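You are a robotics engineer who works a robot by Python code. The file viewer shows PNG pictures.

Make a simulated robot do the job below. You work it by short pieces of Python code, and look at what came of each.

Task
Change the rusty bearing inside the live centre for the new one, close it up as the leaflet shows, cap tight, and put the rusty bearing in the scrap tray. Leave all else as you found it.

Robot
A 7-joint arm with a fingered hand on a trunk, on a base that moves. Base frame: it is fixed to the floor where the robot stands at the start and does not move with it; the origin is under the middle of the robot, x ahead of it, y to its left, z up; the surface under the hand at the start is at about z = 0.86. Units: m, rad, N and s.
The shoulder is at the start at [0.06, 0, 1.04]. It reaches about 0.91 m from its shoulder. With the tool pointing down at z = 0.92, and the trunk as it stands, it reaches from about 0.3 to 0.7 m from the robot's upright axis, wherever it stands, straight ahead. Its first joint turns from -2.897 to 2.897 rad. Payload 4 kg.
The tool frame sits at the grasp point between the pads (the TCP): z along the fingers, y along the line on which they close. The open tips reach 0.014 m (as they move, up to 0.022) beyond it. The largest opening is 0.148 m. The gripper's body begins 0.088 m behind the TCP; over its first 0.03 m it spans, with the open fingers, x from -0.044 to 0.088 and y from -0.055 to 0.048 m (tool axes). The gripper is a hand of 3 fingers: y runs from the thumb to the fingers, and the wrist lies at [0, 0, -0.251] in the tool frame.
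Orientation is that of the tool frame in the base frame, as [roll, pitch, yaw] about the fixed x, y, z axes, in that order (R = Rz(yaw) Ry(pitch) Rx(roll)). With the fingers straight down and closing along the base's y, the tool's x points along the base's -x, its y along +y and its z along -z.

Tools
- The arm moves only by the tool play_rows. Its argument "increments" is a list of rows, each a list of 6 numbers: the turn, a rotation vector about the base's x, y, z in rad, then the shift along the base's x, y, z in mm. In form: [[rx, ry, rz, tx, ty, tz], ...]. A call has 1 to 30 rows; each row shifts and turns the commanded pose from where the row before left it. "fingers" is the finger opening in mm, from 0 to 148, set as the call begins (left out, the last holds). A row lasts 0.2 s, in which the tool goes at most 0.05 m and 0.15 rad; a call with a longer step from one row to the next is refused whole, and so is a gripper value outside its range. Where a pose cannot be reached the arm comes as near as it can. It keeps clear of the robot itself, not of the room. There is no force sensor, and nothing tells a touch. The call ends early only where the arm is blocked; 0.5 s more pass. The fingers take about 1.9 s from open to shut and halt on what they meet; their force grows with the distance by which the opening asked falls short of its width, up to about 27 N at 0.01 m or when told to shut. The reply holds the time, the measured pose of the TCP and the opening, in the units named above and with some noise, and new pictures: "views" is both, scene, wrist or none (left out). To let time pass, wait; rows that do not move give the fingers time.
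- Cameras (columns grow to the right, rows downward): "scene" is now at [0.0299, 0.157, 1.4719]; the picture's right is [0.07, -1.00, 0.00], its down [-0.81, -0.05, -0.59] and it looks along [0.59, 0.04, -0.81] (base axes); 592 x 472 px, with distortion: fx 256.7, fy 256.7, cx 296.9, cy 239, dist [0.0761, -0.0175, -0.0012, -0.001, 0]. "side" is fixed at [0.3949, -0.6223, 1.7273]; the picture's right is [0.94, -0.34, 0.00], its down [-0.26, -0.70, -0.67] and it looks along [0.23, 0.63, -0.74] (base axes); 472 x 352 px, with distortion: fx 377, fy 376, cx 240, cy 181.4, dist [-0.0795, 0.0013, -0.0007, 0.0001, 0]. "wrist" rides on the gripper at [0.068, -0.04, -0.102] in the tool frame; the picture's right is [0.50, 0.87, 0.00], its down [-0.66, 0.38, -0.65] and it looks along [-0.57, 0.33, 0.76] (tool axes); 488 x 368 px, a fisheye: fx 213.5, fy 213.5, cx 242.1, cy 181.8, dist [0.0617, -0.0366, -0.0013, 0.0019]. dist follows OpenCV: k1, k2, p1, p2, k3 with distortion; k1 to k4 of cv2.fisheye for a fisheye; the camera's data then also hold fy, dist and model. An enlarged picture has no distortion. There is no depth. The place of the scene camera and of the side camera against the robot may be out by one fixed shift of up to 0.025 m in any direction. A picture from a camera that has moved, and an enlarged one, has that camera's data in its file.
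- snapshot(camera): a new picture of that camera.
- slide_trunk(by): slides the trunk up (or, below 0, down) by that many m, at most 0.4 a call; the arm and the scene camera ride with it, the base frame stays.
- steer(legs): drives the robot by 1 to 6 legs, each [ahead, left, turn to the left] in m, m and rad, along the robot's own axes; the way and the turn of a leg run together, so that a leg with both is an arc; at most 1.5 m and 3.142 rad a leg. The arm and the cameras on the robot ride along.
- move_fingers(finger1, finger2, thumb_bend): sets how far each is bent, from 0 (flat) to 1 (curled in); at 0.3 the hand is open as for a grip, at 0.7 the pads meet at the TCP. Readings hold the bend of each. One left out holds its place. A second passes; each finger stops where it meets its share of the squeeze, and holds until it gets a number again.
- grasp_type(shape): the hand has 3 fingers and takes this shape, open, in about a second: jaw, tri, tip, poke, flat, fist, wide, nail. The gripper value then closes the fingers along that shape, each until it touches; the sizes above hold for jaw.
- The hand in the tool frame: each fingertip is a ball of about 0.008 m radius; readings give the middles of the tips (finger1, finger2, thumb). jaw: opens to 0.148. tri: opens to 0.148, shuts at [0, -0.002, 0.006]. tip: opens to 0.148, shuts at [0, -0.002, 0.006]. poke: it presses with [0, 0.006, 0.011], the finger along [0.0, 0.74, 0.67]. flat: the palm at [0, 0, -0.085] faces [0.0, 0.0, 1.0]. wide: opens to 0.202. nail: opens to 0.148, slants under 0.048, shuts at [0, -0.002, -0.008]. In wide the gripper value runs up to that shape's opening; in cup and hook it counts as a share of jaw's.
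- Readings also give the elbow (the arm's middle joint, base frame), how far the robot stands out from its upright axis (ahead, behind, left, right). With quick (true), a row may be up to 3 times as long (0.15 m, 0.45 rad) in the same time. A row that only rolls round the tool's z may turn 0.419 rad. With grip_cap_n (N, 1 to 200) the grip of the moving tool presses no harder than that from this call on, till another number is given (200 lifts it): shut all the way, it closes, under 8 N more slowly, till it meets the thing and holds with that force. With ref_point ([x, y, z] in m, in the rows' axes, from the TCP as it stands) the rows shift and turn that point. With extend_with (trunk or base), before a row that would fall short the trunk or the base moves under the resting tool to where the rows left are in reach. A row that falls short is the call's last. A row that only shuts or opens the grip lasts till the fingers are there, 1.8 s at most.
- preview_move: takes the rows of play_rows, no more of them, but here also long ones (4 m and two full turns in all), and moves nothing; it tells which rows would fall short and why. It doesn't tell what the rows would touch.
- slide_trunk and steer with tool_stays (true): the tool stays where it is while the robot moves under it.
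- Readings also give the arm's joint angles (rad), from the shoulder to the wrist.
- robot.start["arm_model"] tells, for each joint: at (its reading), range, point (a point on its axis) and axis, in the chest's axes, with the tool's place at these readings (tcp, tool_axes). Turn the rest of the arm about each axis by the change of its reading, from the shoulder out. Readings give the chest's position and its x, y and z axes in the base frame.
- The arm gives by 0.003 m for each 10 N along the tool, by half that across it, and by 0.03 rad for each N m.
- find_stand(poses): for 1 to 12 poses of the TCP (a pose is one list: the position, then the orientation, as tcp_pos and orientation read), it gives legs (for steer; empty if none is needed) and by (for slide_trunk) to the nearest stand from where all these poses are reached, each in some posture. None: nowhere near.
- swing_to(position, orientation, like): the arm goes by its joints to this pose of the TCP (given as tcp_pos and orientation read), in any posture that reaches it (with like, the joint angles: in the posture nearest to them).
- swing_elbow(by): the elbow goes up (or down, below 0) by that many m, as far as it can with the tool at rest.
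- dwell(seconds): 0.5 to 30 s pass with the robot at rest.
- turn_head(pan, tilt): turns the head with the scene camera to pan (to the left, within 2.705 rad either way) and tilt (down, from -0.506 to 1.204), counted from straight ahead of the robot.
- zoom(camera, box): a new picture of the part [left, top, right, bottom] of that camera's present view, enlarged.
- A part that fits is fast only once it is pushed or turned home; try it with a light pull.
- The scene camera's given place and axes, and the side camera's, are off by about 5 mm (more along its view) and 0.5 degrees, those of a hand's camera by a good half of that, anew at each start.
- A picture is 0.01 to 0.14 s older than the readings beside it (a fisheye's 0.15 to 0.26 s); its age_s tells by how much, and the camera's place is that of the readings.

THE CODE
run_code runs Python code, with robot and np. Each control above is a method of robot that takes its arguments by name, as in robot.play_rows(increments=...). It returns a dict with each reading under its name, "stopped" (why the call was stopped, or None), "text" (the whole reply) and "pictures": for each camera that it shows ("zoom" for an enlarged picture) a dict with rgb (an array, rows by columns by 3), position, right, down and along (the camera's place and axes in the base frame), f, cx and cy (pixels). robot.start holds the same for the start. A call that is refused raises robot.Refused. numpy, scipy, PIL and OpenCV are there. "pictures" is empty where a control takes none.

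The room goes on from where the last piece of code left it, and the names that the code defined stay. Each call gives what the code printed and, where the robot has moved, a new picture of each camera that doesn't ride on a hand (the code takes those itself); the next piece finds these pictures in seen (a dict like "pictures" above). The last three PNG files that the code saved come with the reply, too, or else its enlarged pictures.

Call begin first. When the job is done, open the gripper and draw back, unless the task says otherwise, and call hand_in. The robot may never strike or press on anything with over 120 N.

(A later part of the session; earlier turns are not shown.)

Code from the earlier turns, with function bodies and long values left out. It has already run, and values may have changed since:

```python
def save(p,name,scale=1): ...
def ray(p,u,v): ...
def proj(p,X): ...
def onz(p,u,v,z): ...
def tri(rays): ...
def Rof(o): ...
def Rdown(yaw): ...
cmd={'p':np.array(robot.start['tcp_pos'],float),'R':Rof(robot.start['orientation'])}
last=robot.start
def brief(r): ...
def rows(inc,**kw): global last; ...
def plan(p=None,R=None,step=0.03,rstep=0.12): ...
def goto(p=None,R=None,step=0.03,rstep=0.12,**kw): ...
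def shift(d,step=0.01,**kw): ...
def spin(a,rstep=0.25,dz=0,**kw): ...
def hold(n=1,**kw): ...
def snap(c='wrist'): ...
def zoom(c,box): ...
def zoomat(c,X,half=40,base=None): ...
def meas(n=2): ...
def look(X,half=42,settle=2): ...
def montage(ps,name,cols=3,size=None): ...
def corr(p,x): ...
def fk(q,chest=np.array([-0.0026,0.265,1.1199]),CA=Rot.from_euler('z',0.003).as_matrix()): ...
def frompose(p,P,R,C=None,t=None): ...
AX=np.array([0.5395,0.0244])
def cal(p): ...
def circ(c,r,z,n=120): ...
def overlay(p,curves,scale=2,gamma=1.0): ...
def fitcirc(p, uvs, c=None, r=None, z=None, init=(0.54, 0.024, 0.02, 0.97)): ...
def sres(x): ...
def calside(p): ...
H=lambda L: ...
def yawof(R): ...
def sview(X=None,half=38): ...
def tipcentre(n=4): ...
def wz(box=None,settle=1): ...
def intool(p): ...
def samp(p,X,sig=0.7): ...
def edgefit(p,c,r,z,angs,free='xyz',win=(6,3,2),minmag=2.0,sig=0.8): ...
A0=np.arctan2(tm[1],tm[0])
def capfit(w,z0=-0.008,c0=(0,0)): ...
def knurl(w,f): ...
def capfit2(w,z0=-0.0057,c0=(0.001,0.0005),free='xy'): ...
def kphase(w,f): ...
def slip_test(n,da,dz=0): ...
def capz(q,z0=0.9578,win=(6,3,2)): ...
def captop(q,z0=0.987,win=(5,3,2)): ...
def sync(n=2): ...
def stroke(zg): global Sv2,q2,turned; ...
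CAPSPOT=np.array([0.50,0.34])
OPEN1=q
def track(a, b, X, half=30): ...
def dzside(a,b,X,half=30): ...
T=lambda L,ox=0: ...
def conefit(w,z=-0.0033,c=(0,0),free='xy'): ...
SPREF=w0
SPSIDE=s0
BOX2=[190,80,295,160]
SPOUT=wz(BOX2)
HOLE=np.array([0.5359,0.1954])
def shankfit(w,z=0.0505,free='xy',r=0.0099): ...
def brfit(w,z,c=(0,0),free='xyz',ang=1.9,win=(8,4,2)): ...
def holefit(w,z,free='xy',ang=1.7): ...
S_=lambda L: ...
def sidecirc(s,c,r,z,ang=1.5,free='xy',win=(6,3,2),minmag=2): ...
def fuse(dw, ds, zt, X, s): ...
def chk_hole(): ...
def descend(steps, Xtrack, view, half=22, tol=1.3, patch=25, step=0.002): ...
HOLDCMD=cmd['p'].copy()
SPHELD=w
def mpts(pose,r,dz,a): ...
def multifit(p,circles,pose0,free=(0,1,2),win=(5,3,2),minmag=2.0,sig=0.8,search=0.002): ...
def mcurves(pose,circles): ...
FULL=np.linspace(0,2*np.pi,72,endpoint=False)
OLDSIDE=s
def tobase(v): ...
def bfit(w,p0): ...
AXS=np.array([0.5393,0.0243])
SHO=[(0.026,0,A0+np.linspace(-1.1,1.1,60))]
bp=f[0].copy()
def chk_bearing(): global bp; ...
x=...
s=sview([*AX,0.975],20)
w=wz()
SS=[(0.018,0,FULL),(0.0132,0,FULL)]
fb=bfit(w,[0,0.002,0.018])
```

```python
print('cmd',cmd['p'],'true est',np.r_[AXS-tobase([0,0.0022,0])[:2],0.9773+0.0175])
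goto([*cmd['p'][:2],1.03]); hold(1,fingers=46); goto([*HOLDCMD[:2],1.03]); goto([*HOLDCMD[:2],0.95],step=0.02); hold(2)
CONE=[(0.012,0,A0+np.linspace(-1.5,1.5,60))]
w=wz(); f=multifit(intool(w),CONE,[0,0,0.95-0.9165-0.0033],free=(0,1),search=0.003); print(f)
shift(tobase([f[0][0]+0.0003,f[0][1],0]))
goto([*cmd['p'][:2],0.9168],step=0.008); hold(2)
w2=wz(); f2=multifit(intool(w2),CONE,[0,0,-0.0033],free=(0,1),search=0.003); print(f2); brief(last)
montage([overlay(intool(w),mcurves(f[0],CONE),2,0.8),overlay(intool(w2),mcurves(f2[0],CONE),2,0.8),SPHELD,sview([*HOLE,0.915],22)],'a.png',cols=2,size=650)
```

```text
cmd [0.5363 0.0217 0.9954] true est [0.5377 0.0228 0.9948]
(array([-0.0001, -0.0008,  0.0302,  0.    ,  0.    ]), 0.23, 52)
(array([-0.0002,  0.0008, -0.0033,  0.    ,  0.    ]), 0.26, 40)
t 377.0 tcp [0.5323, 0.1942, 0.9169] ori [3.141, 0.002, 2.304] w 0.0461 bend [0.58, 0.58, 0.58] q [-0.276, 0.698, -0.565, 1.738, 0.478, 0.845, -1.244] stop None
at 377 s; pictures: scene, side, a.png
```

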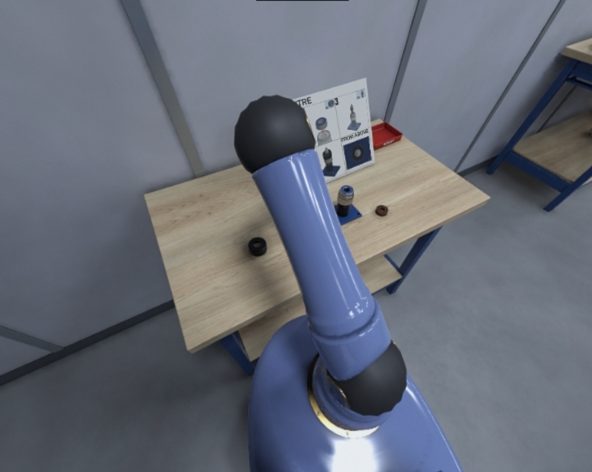

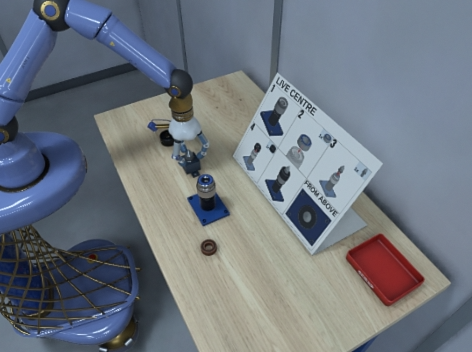

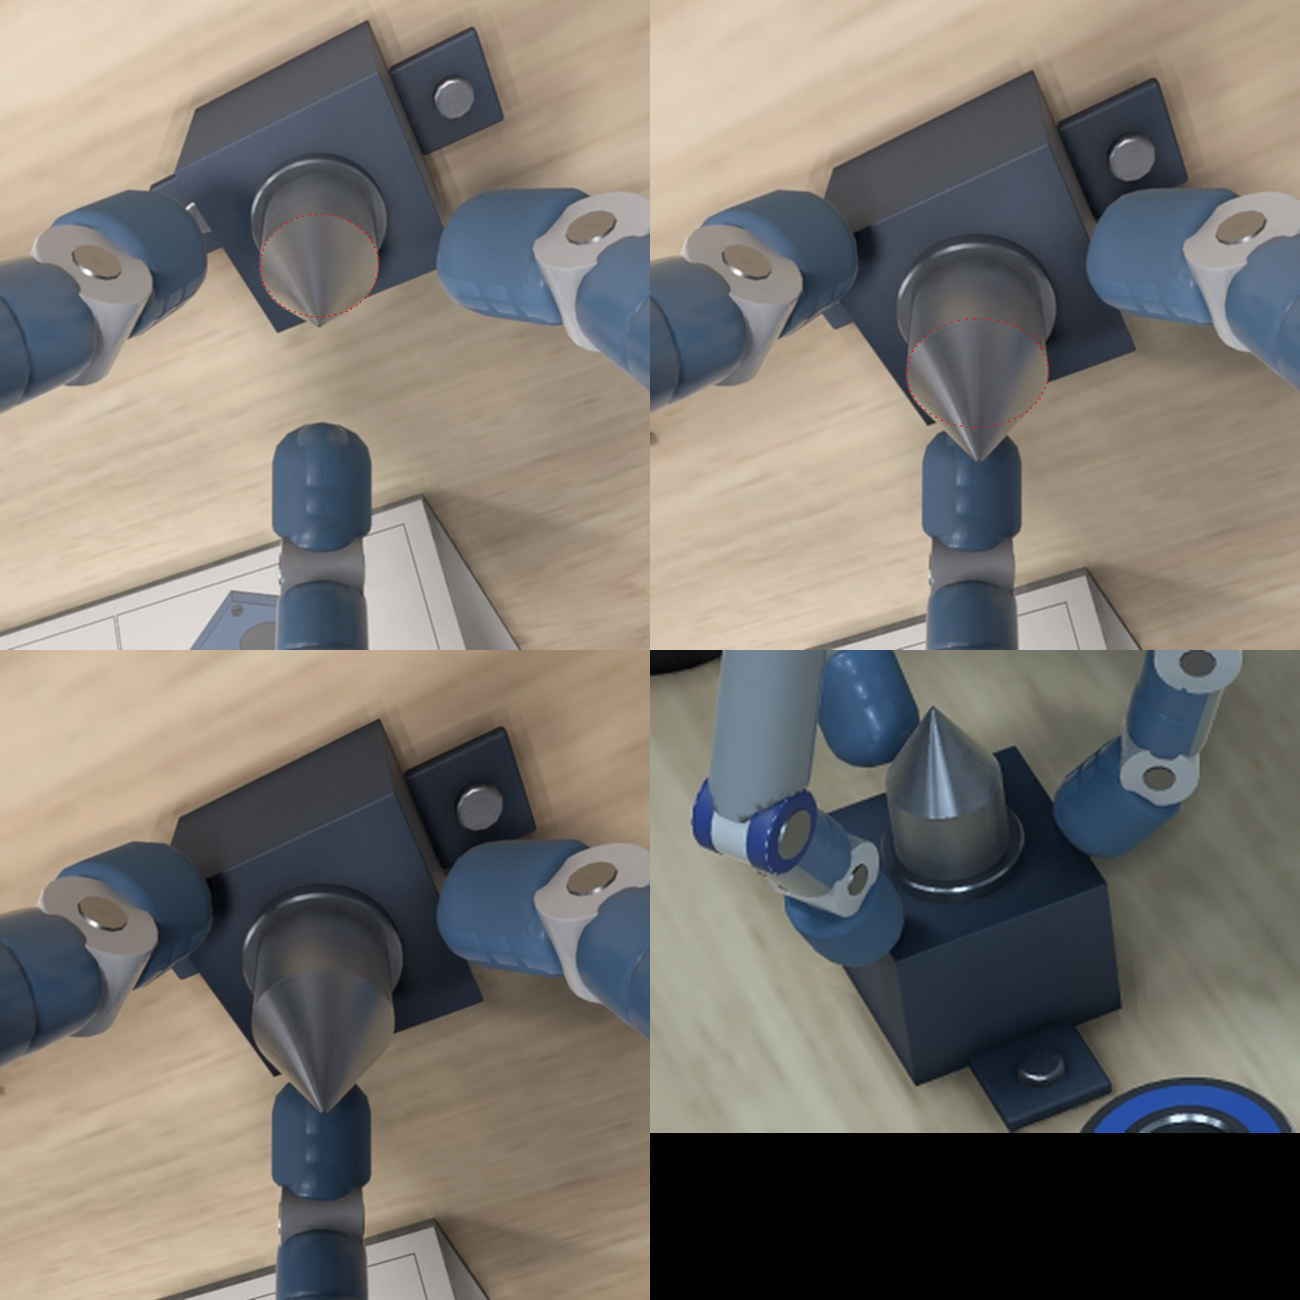

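```python
hold(2,fingers=32); hold(3,fingers=0,grip_cap_n=6); hold(3,fingers=0,grip_cap_n=18); brief(last)
w=wz(); f=multifit(intool(w),CONE,[0,0,-0.0033],free=(0,1),search=0.003); print(f); L=[w]
for d in (0.008,0.016,0.02):
    shift([0,0,d],step=0.003); w=wz(); f=multifit(intool(w),CONE,[0,0,-0.0033],free=(0,1),search=0.003); print(f,last['width']); L.append(w)
SHANK=[(0.0099,0,A0+np.linspace(-1.4,1.4,60))]
w=wz(BOX2); print('shank',multifit(intool(w),SHANK,[0,0,0.0525],free=(0,1),search=0.004,minmag=1.5),'before',multifit(intool(SPOUT),SHANK,[0,0,0.0525],free=(0,1),search=0.004,minmag=1.5))
montage(L+[w,sview([*HOLE,0.935],25)],'a.png')
```

```text
t 380.4 tcp [0.5324, 0.1942, 0.9162] ori [3.141, 0.002, 2.304] w 0.0197 bend [0.65, 0.65, 0.65] q [-0.274, 0.698, -0.565, 1.74, 0.478, 0.843, -1.244] stop None
(array([-0.0004,  0.0007, -0.0033,  0.    ,  0.    ]), 0.21, 49)
(array([-0.0006,  0.0007, -0.0033,  0.    ,  0.    ]), 0.22, 54) 0.0197
(array([-0.0006,  0.0007, -0.0033,  0.    ,  0.    ]), 0.22, 57) 0.0197
(array([-0.0005,  0.0007, -0.0033,  0.    ,  0.    ]), 0.23, 57) 0.0197
shank (array([-0.0006,  0.0009,  0.0525,  0.    ,  0.    ]), 0.25, 60) before (array([-0.0005,  0.0007,  0.0525,  0.    ,  0.    ]), 0.24, 60)
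at 386 s; pictures: scene, side, a.png
```

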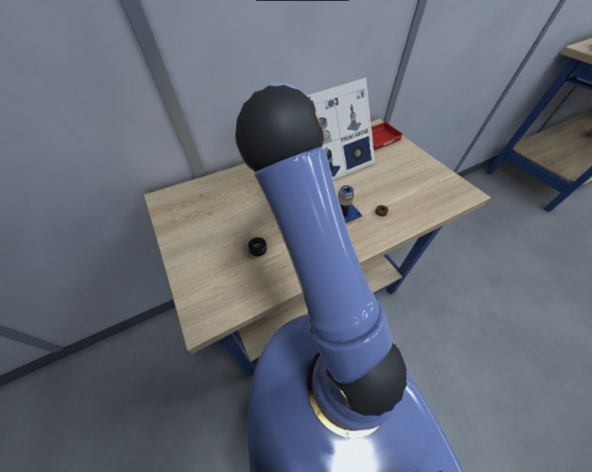

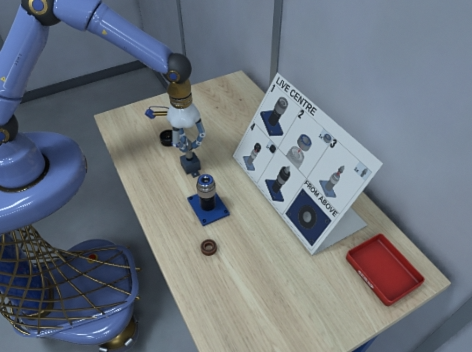

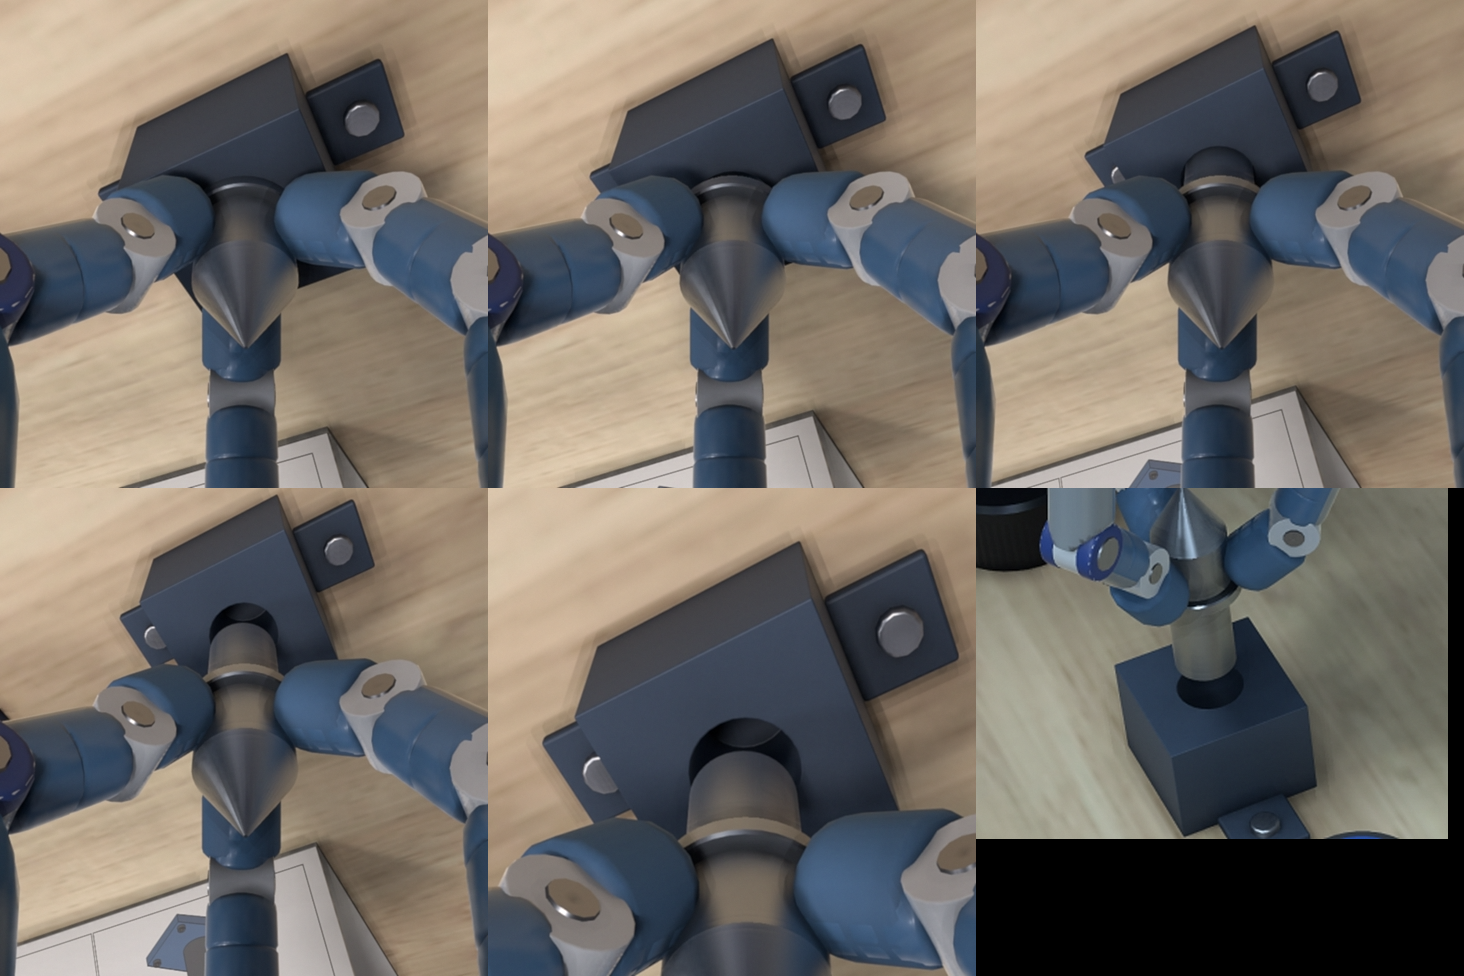

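```python
goto([*cmd['p'][:2],1.065],step=0.015); goto([0.5376,0.0233,1.065],step=0.02); goto([0.5376,0.0233,1.036],step=0.007); hold(2)
SEALN=[(0.0182,0,A0+np.linspace(-2.0,2.0,70)),(0.0134,0,A0+np.linspace(-1.8,1.8,60))]
def chk_sp():
    w=wz(BOX2); s=sview([*AX,0.985],20); zt=cmd['p'][2]
    a=multifit(intool(w),SHANK,[-0.0006,0.0009,0.0525],free=(0,1),search=0.0012,minmag=1.5)
    b=multifit(intool(w),SEALN,[0,0,zt-0.9773],free=(0,1),search=0.003); dw=tobase(np.r_[b[0][:2]-a[0][:2],0])
    a0=np.arctan2(s['position'][1]-AX[1],s['position'][0]-AX[0]); SK=[(0.0099,0,a0+np.linspace(-1.5,1.5,60))]
    c=multifit(s,SK,[*(AXS-dw[:2]),zt-0.0525],free=(0,1),search=0.0021,win=(3,2)); ds=AXS-c[0][:2]
    x,e=fuse(dw,ds,zt,[*AX,0.978],s); print('shank',a,b[1:],c[1:],'dw',dw*1000,'ds',ds*1000); print('offset mm',x*1000,'res',e*1000,'shank bottom z',round(zt-0.0525-x[2],4))
    montage([overlay(intool(w),mcurves(a[0],SHANK)+mcurves(b[0],SEALN),2,0.8),overlay(s,mcurves(c[0],SK),2,0.8)],'a.png',cols=2,size=780)
    return x
x=chk_sp()
```

```text
shank (array([-0.0012,  0.0004,  0.0525,  0.    ,  0.    ]), 0.01, 59) (0.74, 130) (0.16, 57) dw [-0.3217  0.4748  0.    ] ds [-0.1873 -0.8361]
offset mm [ 0.1538  0.2696 -1.1987] res [-0.1044 -0.0286  0.1044  0.0286] shank bottom z 0.9847
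at 393 s; pictures: scene, side, a.png
```

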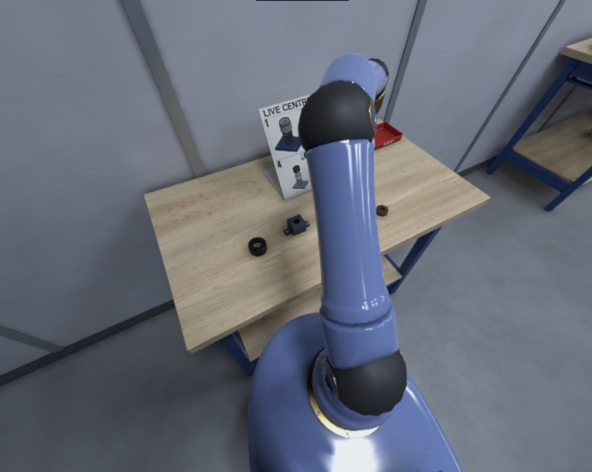

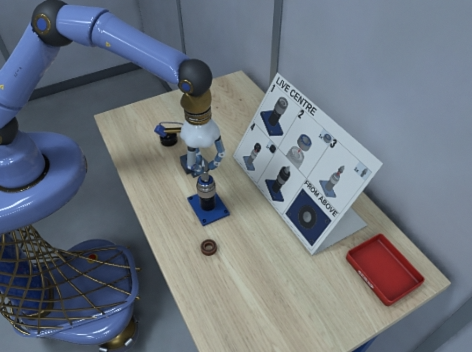

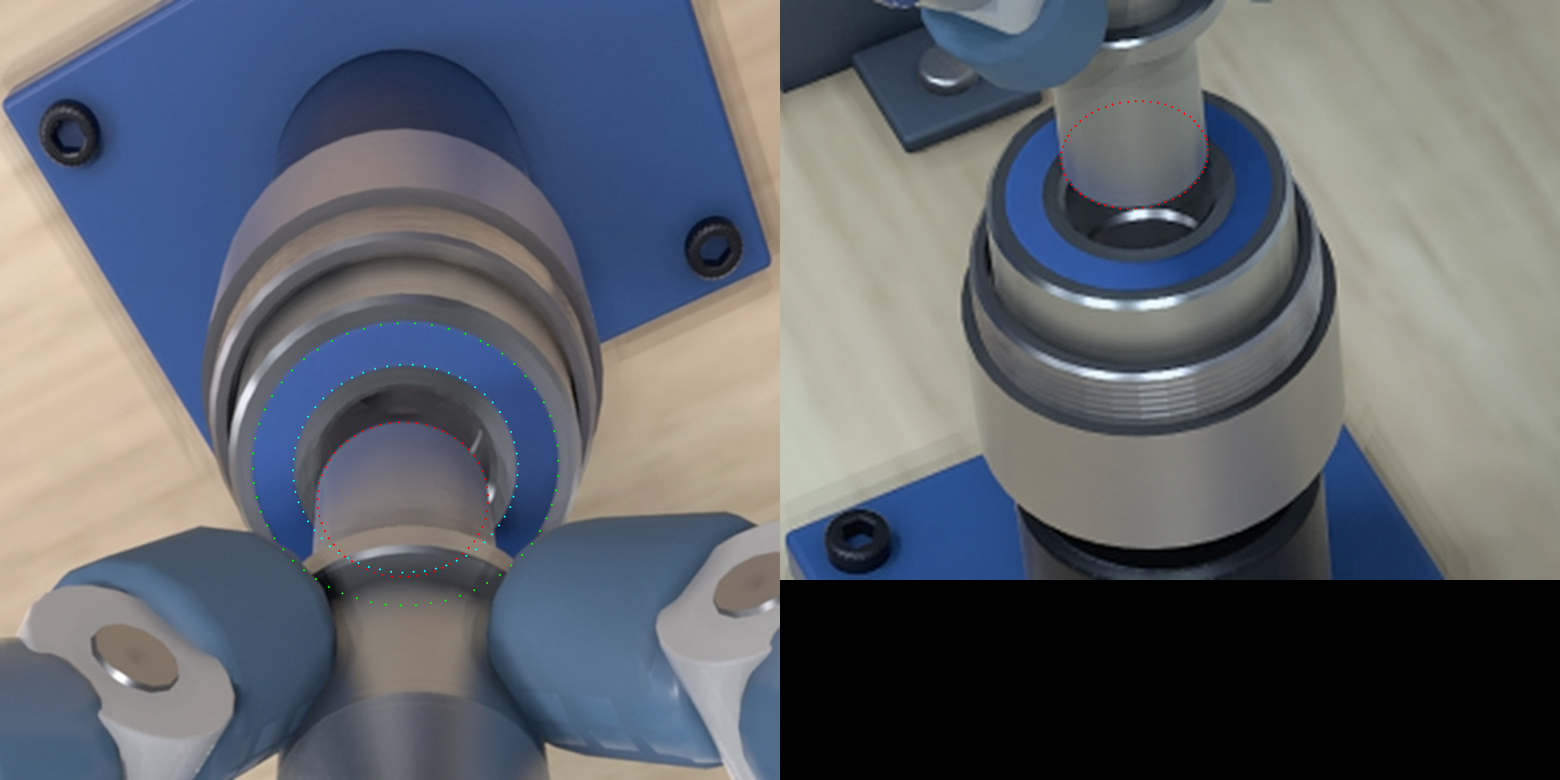

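```python
shift([0.0001,0.0002,-0.004],step=0.002); hold(2); x=chk_sp()
c=np.clip(x[:2]*0.6,-0.0006,0.0006); shift([c[0],c[1],-0.002],step=0.002); hold(2); x=chk_sp()
if np.linalg.norm(x[:2])<0.001:
    shift([x[0]*0.5,x[1]*0.5,0])
    O=descend([0.002,0.002,0.003],cmd['p']+[0,0,0.006],[*AX,1.0],30,tol=1.8,step=0.0015)
    w=wz(); print(multifit(intool(w),CONE,[0,0,-0.0033],free=(0,1),search=0.002)); montage([O[-1],w],'b.png',cols=2,size=750)
```

```text
shank (array([-0.0012,  0.0004,  0.0525,  0.    ,  0.    ]), 0.01, 59) (0.73, 124) (0.23, 58) dw [-0.0408  0.2243  0.    ] ds [ 0.0402 -1.0375]
offset mm [ 0.3917  0.0155 -1.1314] res [-0.1282 -0.0364  0.1282  0.0364] shank bottom z 0.9806
shank (array([-0.0013,  0.0004,  0.0525,  0.    ,  0.    ]), 0.26, 60) (0.74, 123) (0.17, 58) dw [-0.4924  0.4393 -0.    ] ds [-0.4218 -0.6513]
offset mm [-0.1172  0.2565 -0.9742] res [-0.1123 -0.0323  0.1123  0.0323] shank bottom z 0.9785
cmd z 1.028 moved (-1.68, -0.55, 0.99) lag 0.32 [0.5386, 0.0244, 1.0276] 0.0194
cmd z 1.026 moved (-1.67, -1.46, 0.99) lag 0.65 [0.5385, 0.0254, 1.0257] 0.0194
cmd z 1.023 moved (-2.76, -0.52, 0.99) lag 0.89 [0.5389, 0.025, 1.0234] 0.0198
(array([-0.0004,  0.0005, -0.0033,  0.    ,  0.    ]), 0.22, 54)
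at 400 s; pictures: scene, side, a.png, b.png
```

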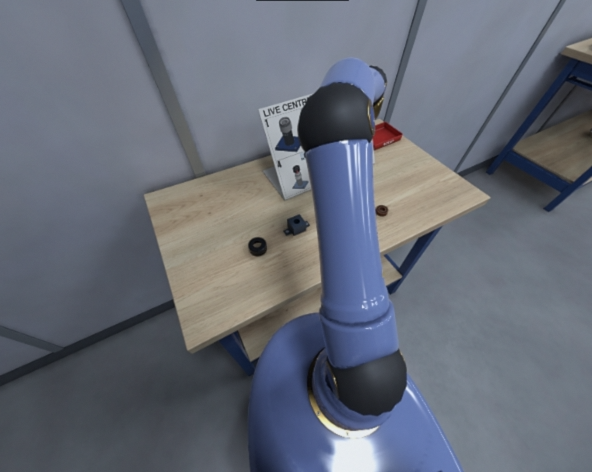

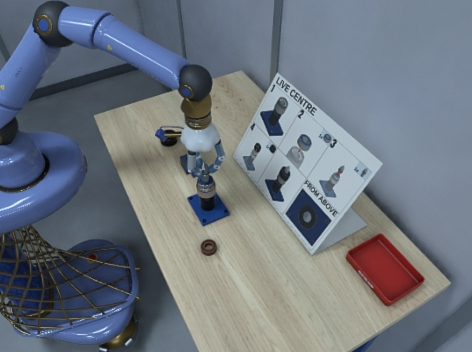

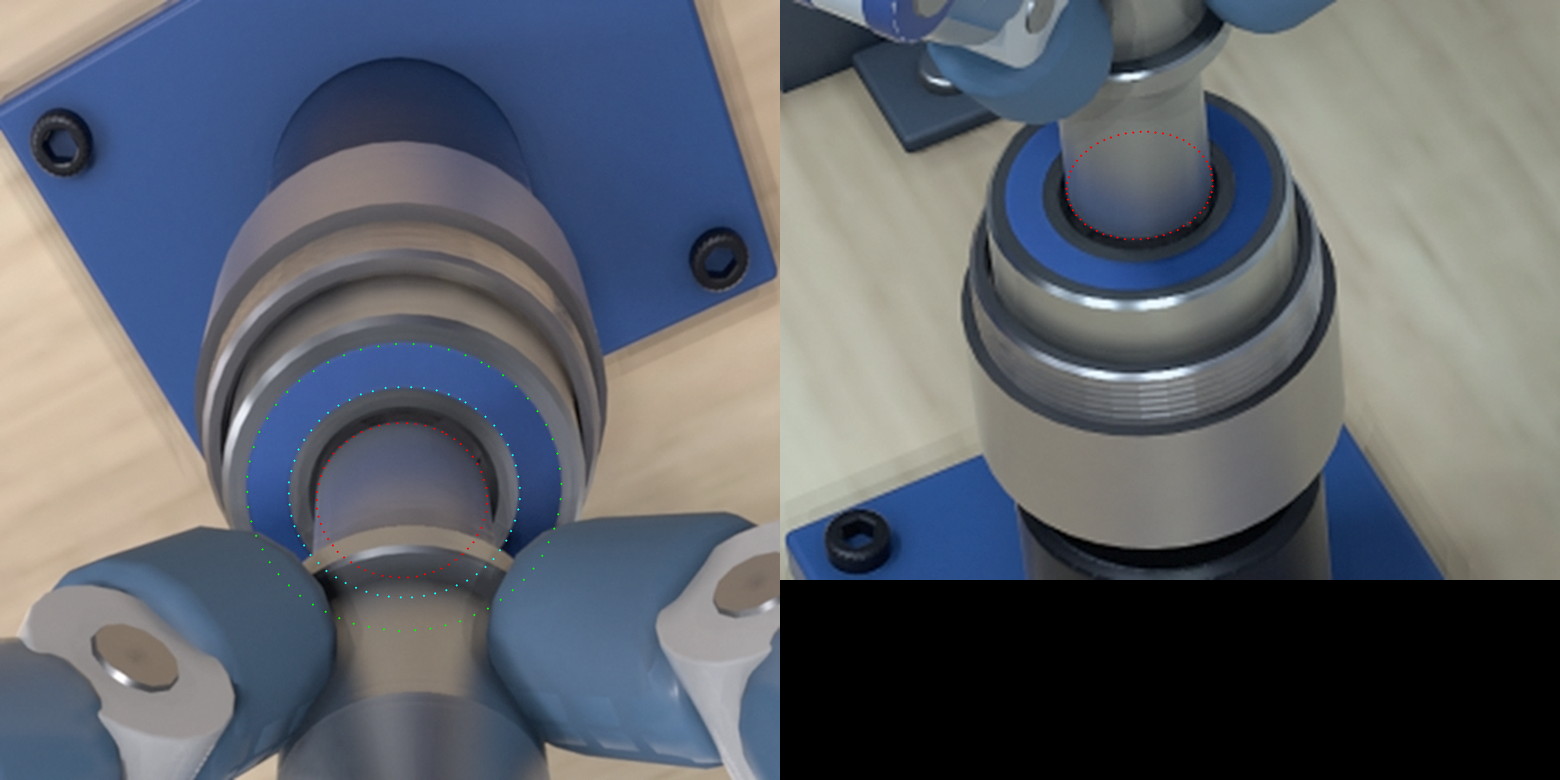

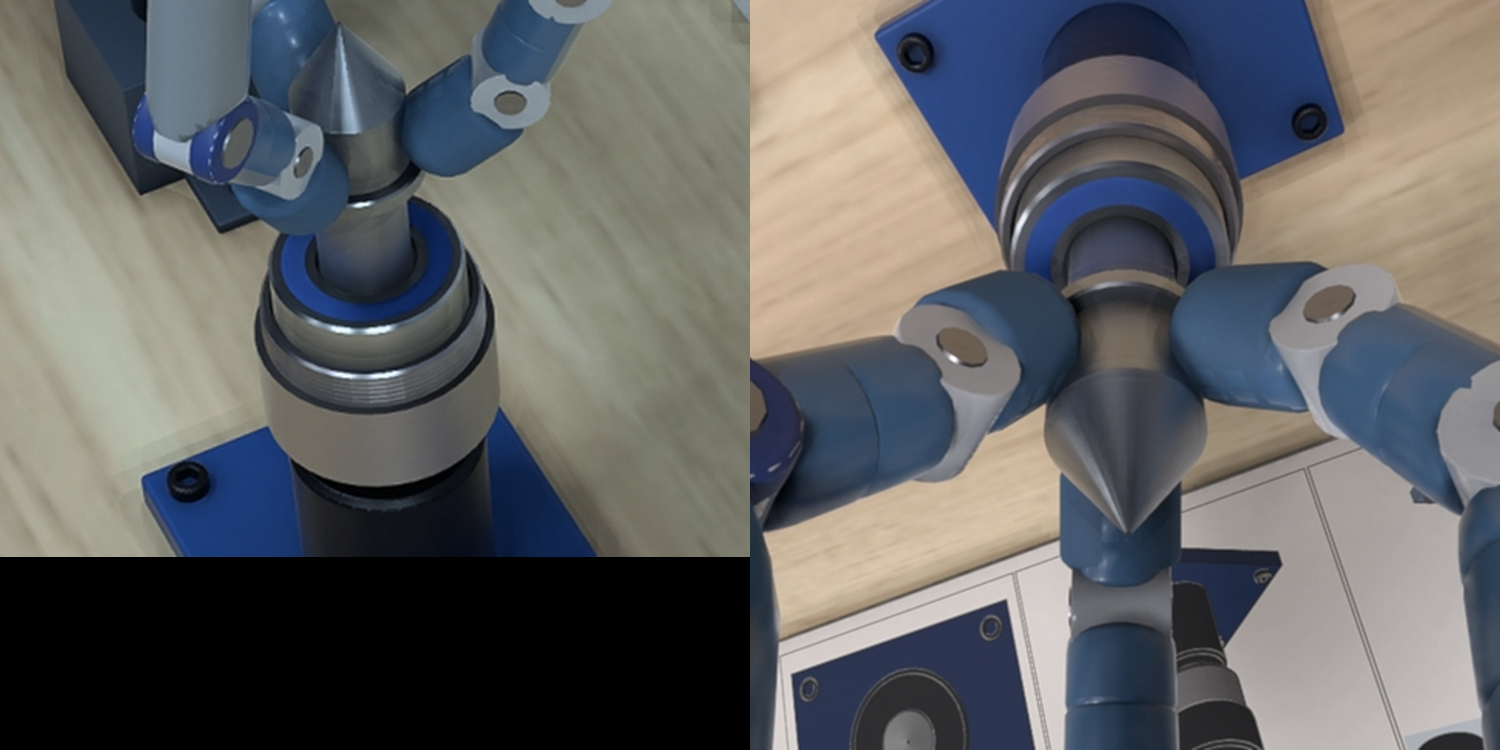

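```python
O=descend([0.004,0.004,0.003,0.003,0.004,0.004,0.002,0.002,0.0015,0.0015,0.001],cmd['p']+[0,0,0.006],[*AX,1.0],30,tol=2.0,step=0.0015)
w=wz(); print(multifit(intool(w),CONE,[0,0,-0.0033],free=(0,1),search=0.002)); s=sview([*AX,0.985],25); print('vs original',dzside(SPSIDE,s,[*AX,1.008],25))
montage([SPSIDE,s,SPREF,w],'b.png',cols=2,size=650)
```

```text
cmd z 1.019 moved (-4.17, 0.16, 0.99) lag -0.17 [0.5379, 0.0252, 1.0186] 0.0198
cmd z 1.015 moved (-3.55, 0.17, 0.99) lag 0.28 [0.5385, 0.0265, 1.0148] 0.0198
cmd z 1.012 moved (-3.22, 1.67, 0.99) lag 0.06 [0.5391, 0.0249, 1.0123] 0.0198
cmd z 1.009 moved (-2.23, 0.86, 0.99) lag 0.83 [0.5405, 0.0247, 1.0094] 0.0198
cmd z 1.005 moved (-4.62, -0.19, 0.99) lag 0.21 [0.5393, 0.0248, 1.0047] 0.0198
cmd z 1.001 moved (-3.57, 1.08, 0.99) lag 0.64 [0.5383, 0.0239, 1.0011] 0.0198
cmd z 0.999 moved (-1.9, -1.61, 0.99) lag 0.74 [0.54, 0.0244, 0.9986] 0.0198
cmd z 0.997 moved (-2.08, 1.18, 0.99) lag 0.66 [0.5391, 0.0256, 0.9983] 0.0198
cmd z 0.9955 moved (-1.8, 0.62, 0.99) lag 0.36 [0.5408, 0.0251, 0.996] 0.0206
cmd z 0.994 moved (-1.17, -1.4, 0.99) lag 0.69 [0.5383, 0.0253, 0.994] 0.021
cmd z 0.993 moved (-0.61, -0.4, 0.99) lag 1.08 [0.5383, 0.0253, 0.9936] 0.0208
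(array([-0.0008,  0.0004, -0.0033,  0.    ,  0.    ]), 0.26, 55)
vs original (-0.32, -0.24, 0.99)
at 414 s; pictures: scene, side, b.png
```

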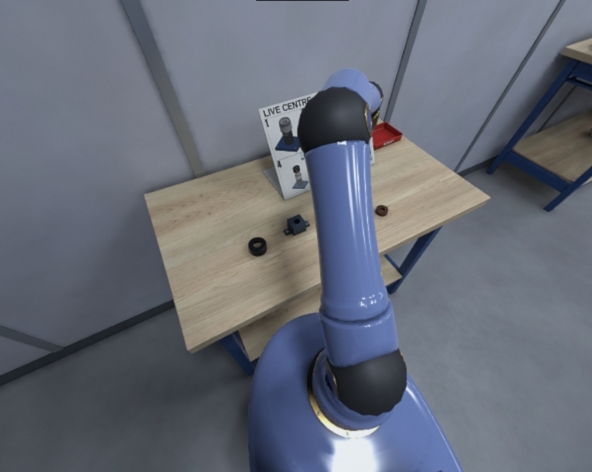

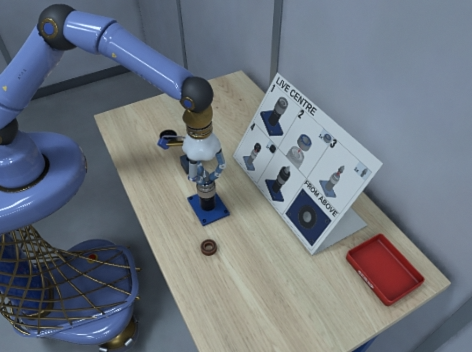

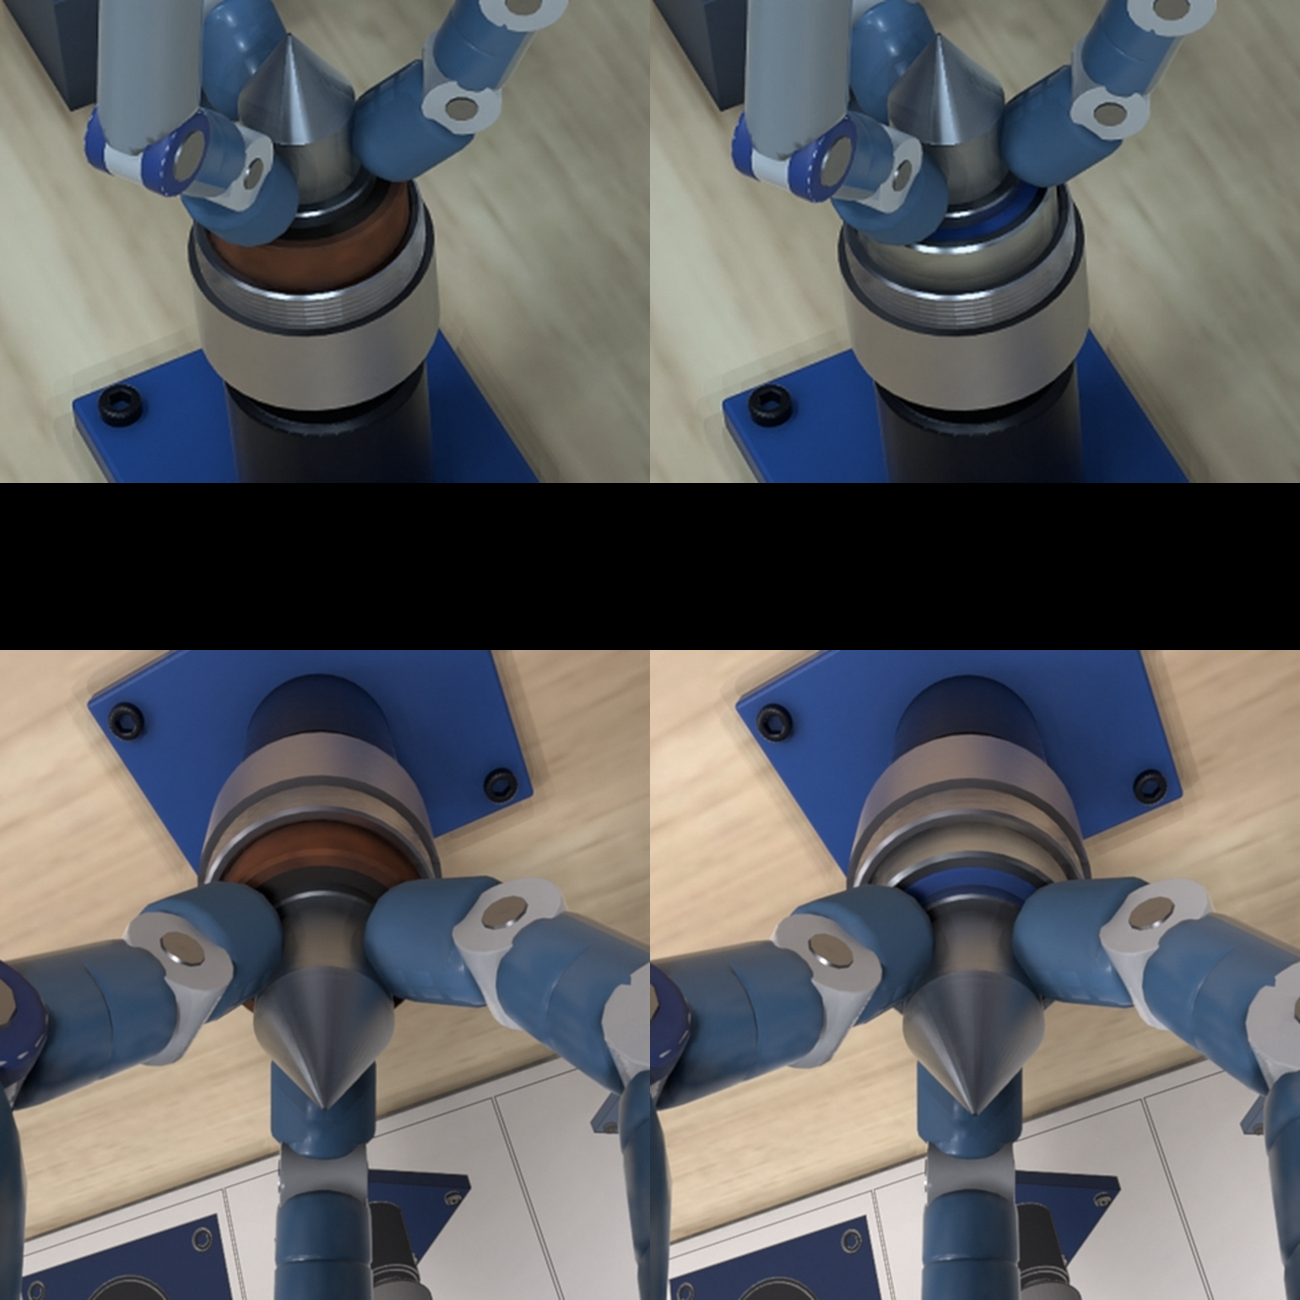

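```python
shift([0,0,0.002]); hold(3,fingers=46); hold(1); w=wz(); f=multifit(intool(w),CONE,[0,0,-0.0045],free=(0,1),search=0.002); print(f, cmd['p'])
goto([*cmd['p'][:2],1.065],step=0.012); hold(1,fingers=80)
goto([*CAPSPOT,1.065]); s=sview([0.54,0.024,0.975],22); print('vs original',dzside(OPEN1,s,[*AX,1.005],30)); montage([OPEN1,s],'a.png',cols=2,size=750)
goto([*CAPSPOT,0.92],step=0.02); hold(2)
CAPM=[(0.0128,0,A0+np.linspace(-1.4,1.4,40)),(0.0281,0.0022,A0+np.r_[np.linspace(-0.7,0.7,24),np.linspace(1.5,2.3,14),-np.linspace(1.5,2.3,14)]),(0.0281,0.0288,A0+np.linspace(-0.7,0.7,24))]
w=wz(); f=multifit(intool(w),CAPM,[0,0,0.92-0.8896],free=(0,1,2),search=0.004); print(f)
save(overlay(intool(w),mcurves(f[0],CAPM),2,0.7),'b.png')
```

```text
(array([-0.0001, -0.0002, -0.0045,  0.    ,  0.    ]), 0.24, 54) [0.5379 0.0236 0.995 ]
vs original (-1.04, -2.61, 0.99)
(array([ 0.0002, -0.0037,  0.0304,  0.    ,  0.    ]), 0.24, 112)
at 425 s; pictures: scene, side, a.png, b.png
```

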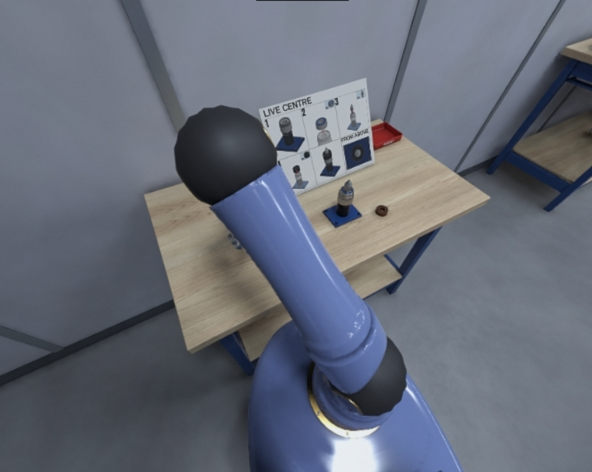

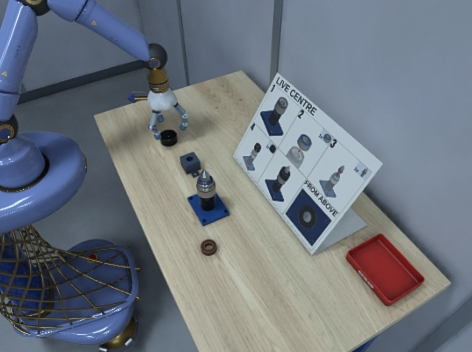

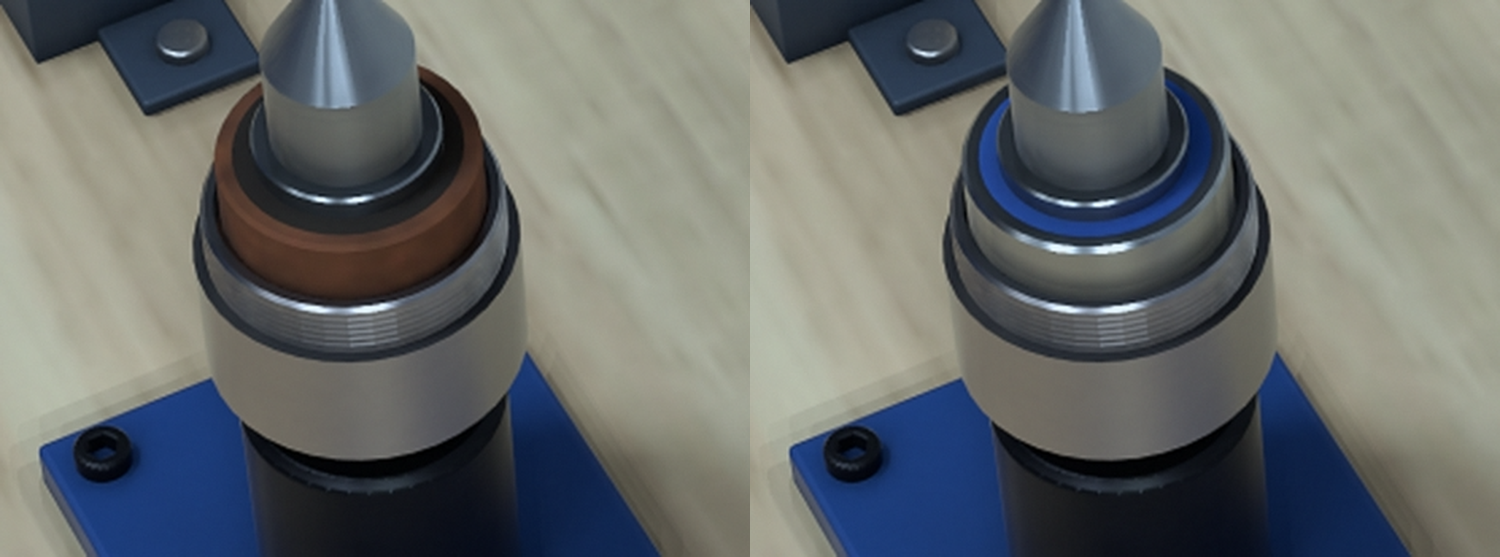

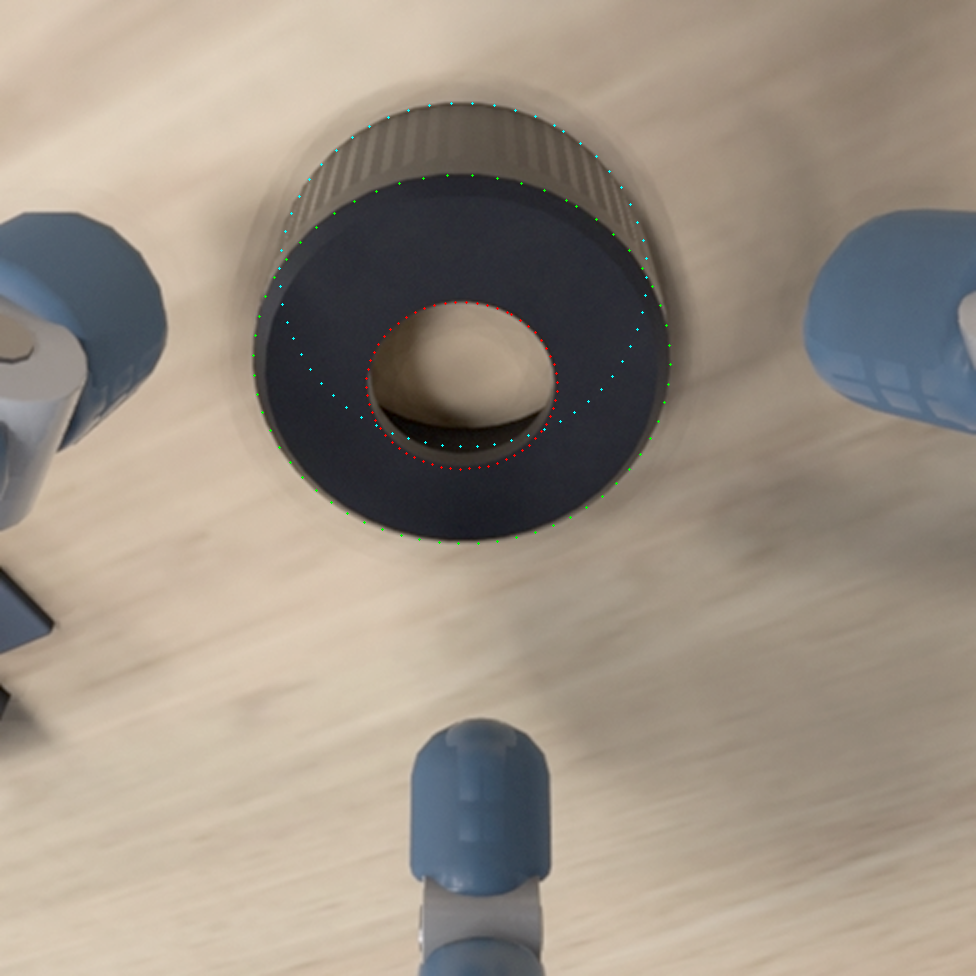

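```python
shift(tobase([f[0][0],f[0][1],0])); goto([*cmd['p'][:2],0.8805],step=0.008); hold(2)
w=wz(); f=multifit(intool(w),CAPM,[0,0,-0.009],search=0.003); print('open',f); L=[w]
hold(2,fingers=64); hold(3,fingers=0,grip_cap_n=5); hold(3,fingers=0,grip_cap_n=16); brief(last)
def cfit(w,p0):
    f=multifit(intool(w),CAPM,list(p0[:3]),search=0.003); return multifit(intool(w),CAPM,f[0],free=(0,1,2,3,4),search=0,win=(3,2))
w=wz(); f=cfit(w,f[0]); print('shut',f); L.append(w)
shift([0,0,0.02],step=0.004); w=wz(); f=cfit(w,f[0]); print('up',f); L.append(overlay(intool(w),mcurves(f[0],CAPM),1,0.7)); print(tipcentre(3))
montage(L,'a.png')
```

```text
open (array([ 0.0007, -0.0003, -0.0095,  0.    ,  0.    ]), 0.39, 107)
t 431.0 tcp [0.4978, 0.3389, 0.8806] ori [-3.141, 0.004, 2.302] w 0.0512 bend [0.56, 0.56, 0.56] q [-0.553, 0.679, -0.482, 1.89, 0.475, 0.686, -0.946] stop None
shut (array([ 0.0007, -0.0003, -0.0099, -0.0035, -0.0033]), 0.22, 103)
up (array([ 0.0007, -0.0002, -0.0097, -0.0029, -0.002 ]), 0.34, 106)
(array([-0.0003,  0.0002]), np.float64(0.033286090899312594), array([[ 0.0286,  0.0167,  0.0054],
       [-0.0292,  0.0167,  0.0057],
       [ 0.    , -0.0331,  0.0056]]))
at 434 s; pictures: scene, side, a.png
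```

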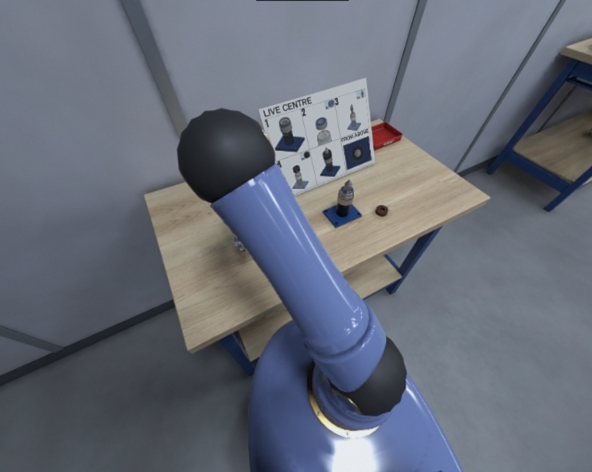

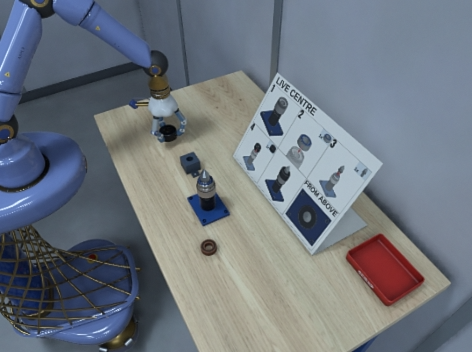

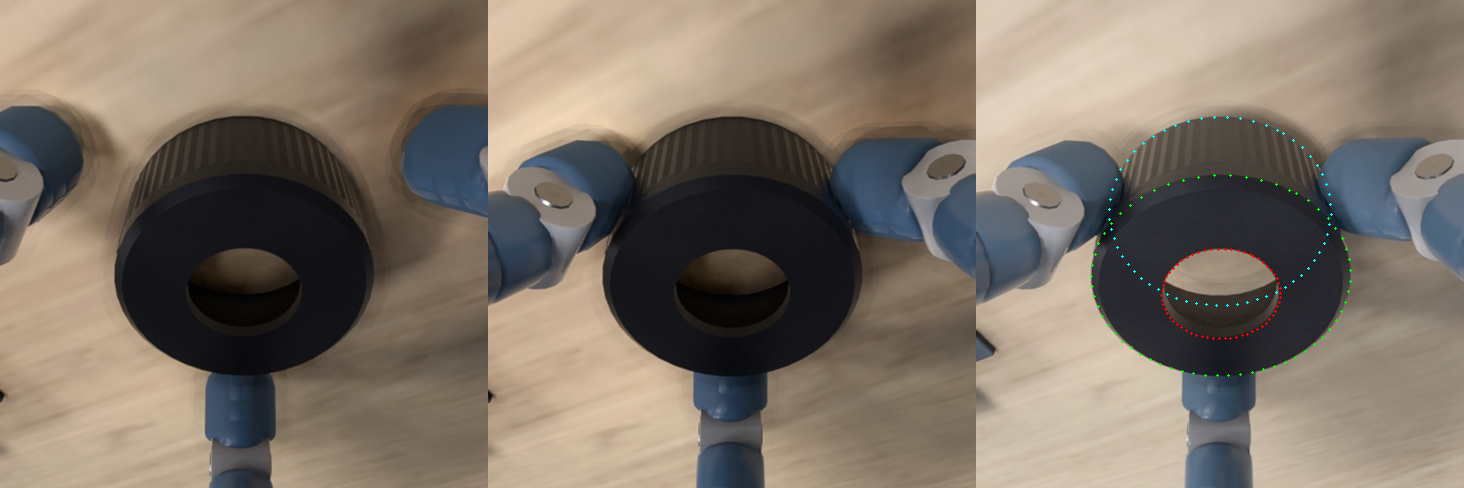

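```python
cp=f[0].copy()
goto([*cmd['p'][:2],1.075],step=0.02); T0=np.array([0.5379,0.0236])-tobase([cp[0],cp[1],0])[:2]
goto([*T0,1.075],step=0.025); goto([*T0,1.04],step=0.01); hold(2)
a0=np.arctan2(s['position'][1]-AX[1],s['position'][0]-AX[0])
CAPS=[(0.0281,-0.0288,a0+np.linspace(-0.3,1.4,40)),(0.0281,-0.0022,a0+np.r_[np.linspace(-0.3,1.2,30),np.linspace(1.9,2.6,14)]),(0.0265,0,a0+np.linspace(-0.3,1.2,30))]
SHO2=[(0.026,0,A0+np.linspace(-1.0,1.0,50)),(0.026,0.0245,A0+np.linspace(-0.9,0.9,40))]
def chk_cap(sho=None):
    global cp
    w=wz([160,80,330,228]); zt=cmd['p'][2]; s=sview([*AX,zt-0.02],28)
    fb=cfit(w,cp); cp=fb[0]; SH=SHO2 if sho is None else sho
    sh=multifit(intool(w),SH,[cp[0],cp[1],zt-0.956],free=(0,1),search=0.0024)
    dw=tobase(np.r_[sh[0][:2]-cp[:2],0])
    fs=multifit(s,CAPS,[*AXS,zt-cp[2]],free=(0,1),search=0.003,win=(3,2)); ds=AXS-fs[0][:2]
    x,e=fuse(dw,ds,zt,[*AX,0.965],s)
    print('held',fb,'sh',sh[1:],'side',fs[1:],'dw',dw*1000,'ds',ds*1000); print('offset mm',x*1000,'res',e*1000,'cap top z',round(zt-cp[2]-x[2],4))
    montage([overlay(intool(w),mcurves(cp,CAPM)+mcurves(sh[0],SH),2,0.7),overlay(s,mcurves(fs[0],CAPS),2,0.7)],'a.png',cols=2,size=780)
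    return x
x=chk_cap()
```

```text
held (array([ 0.0008,  0.    , -0.0096, -0.0039, -0.0036]), 0.24, 109) sh (0.01, 89) side (0.36, 106) dw [-0.3897 -0.965  -0.    ] ds [-0.7363 -0.0192]
offset mm [-0.8631 -0.8519  0.9589] res [-0.0591 -0.0139  0.0591  0.0139] cap top z 1.0487
at 441 s; pictures: scene, side, a.png
```

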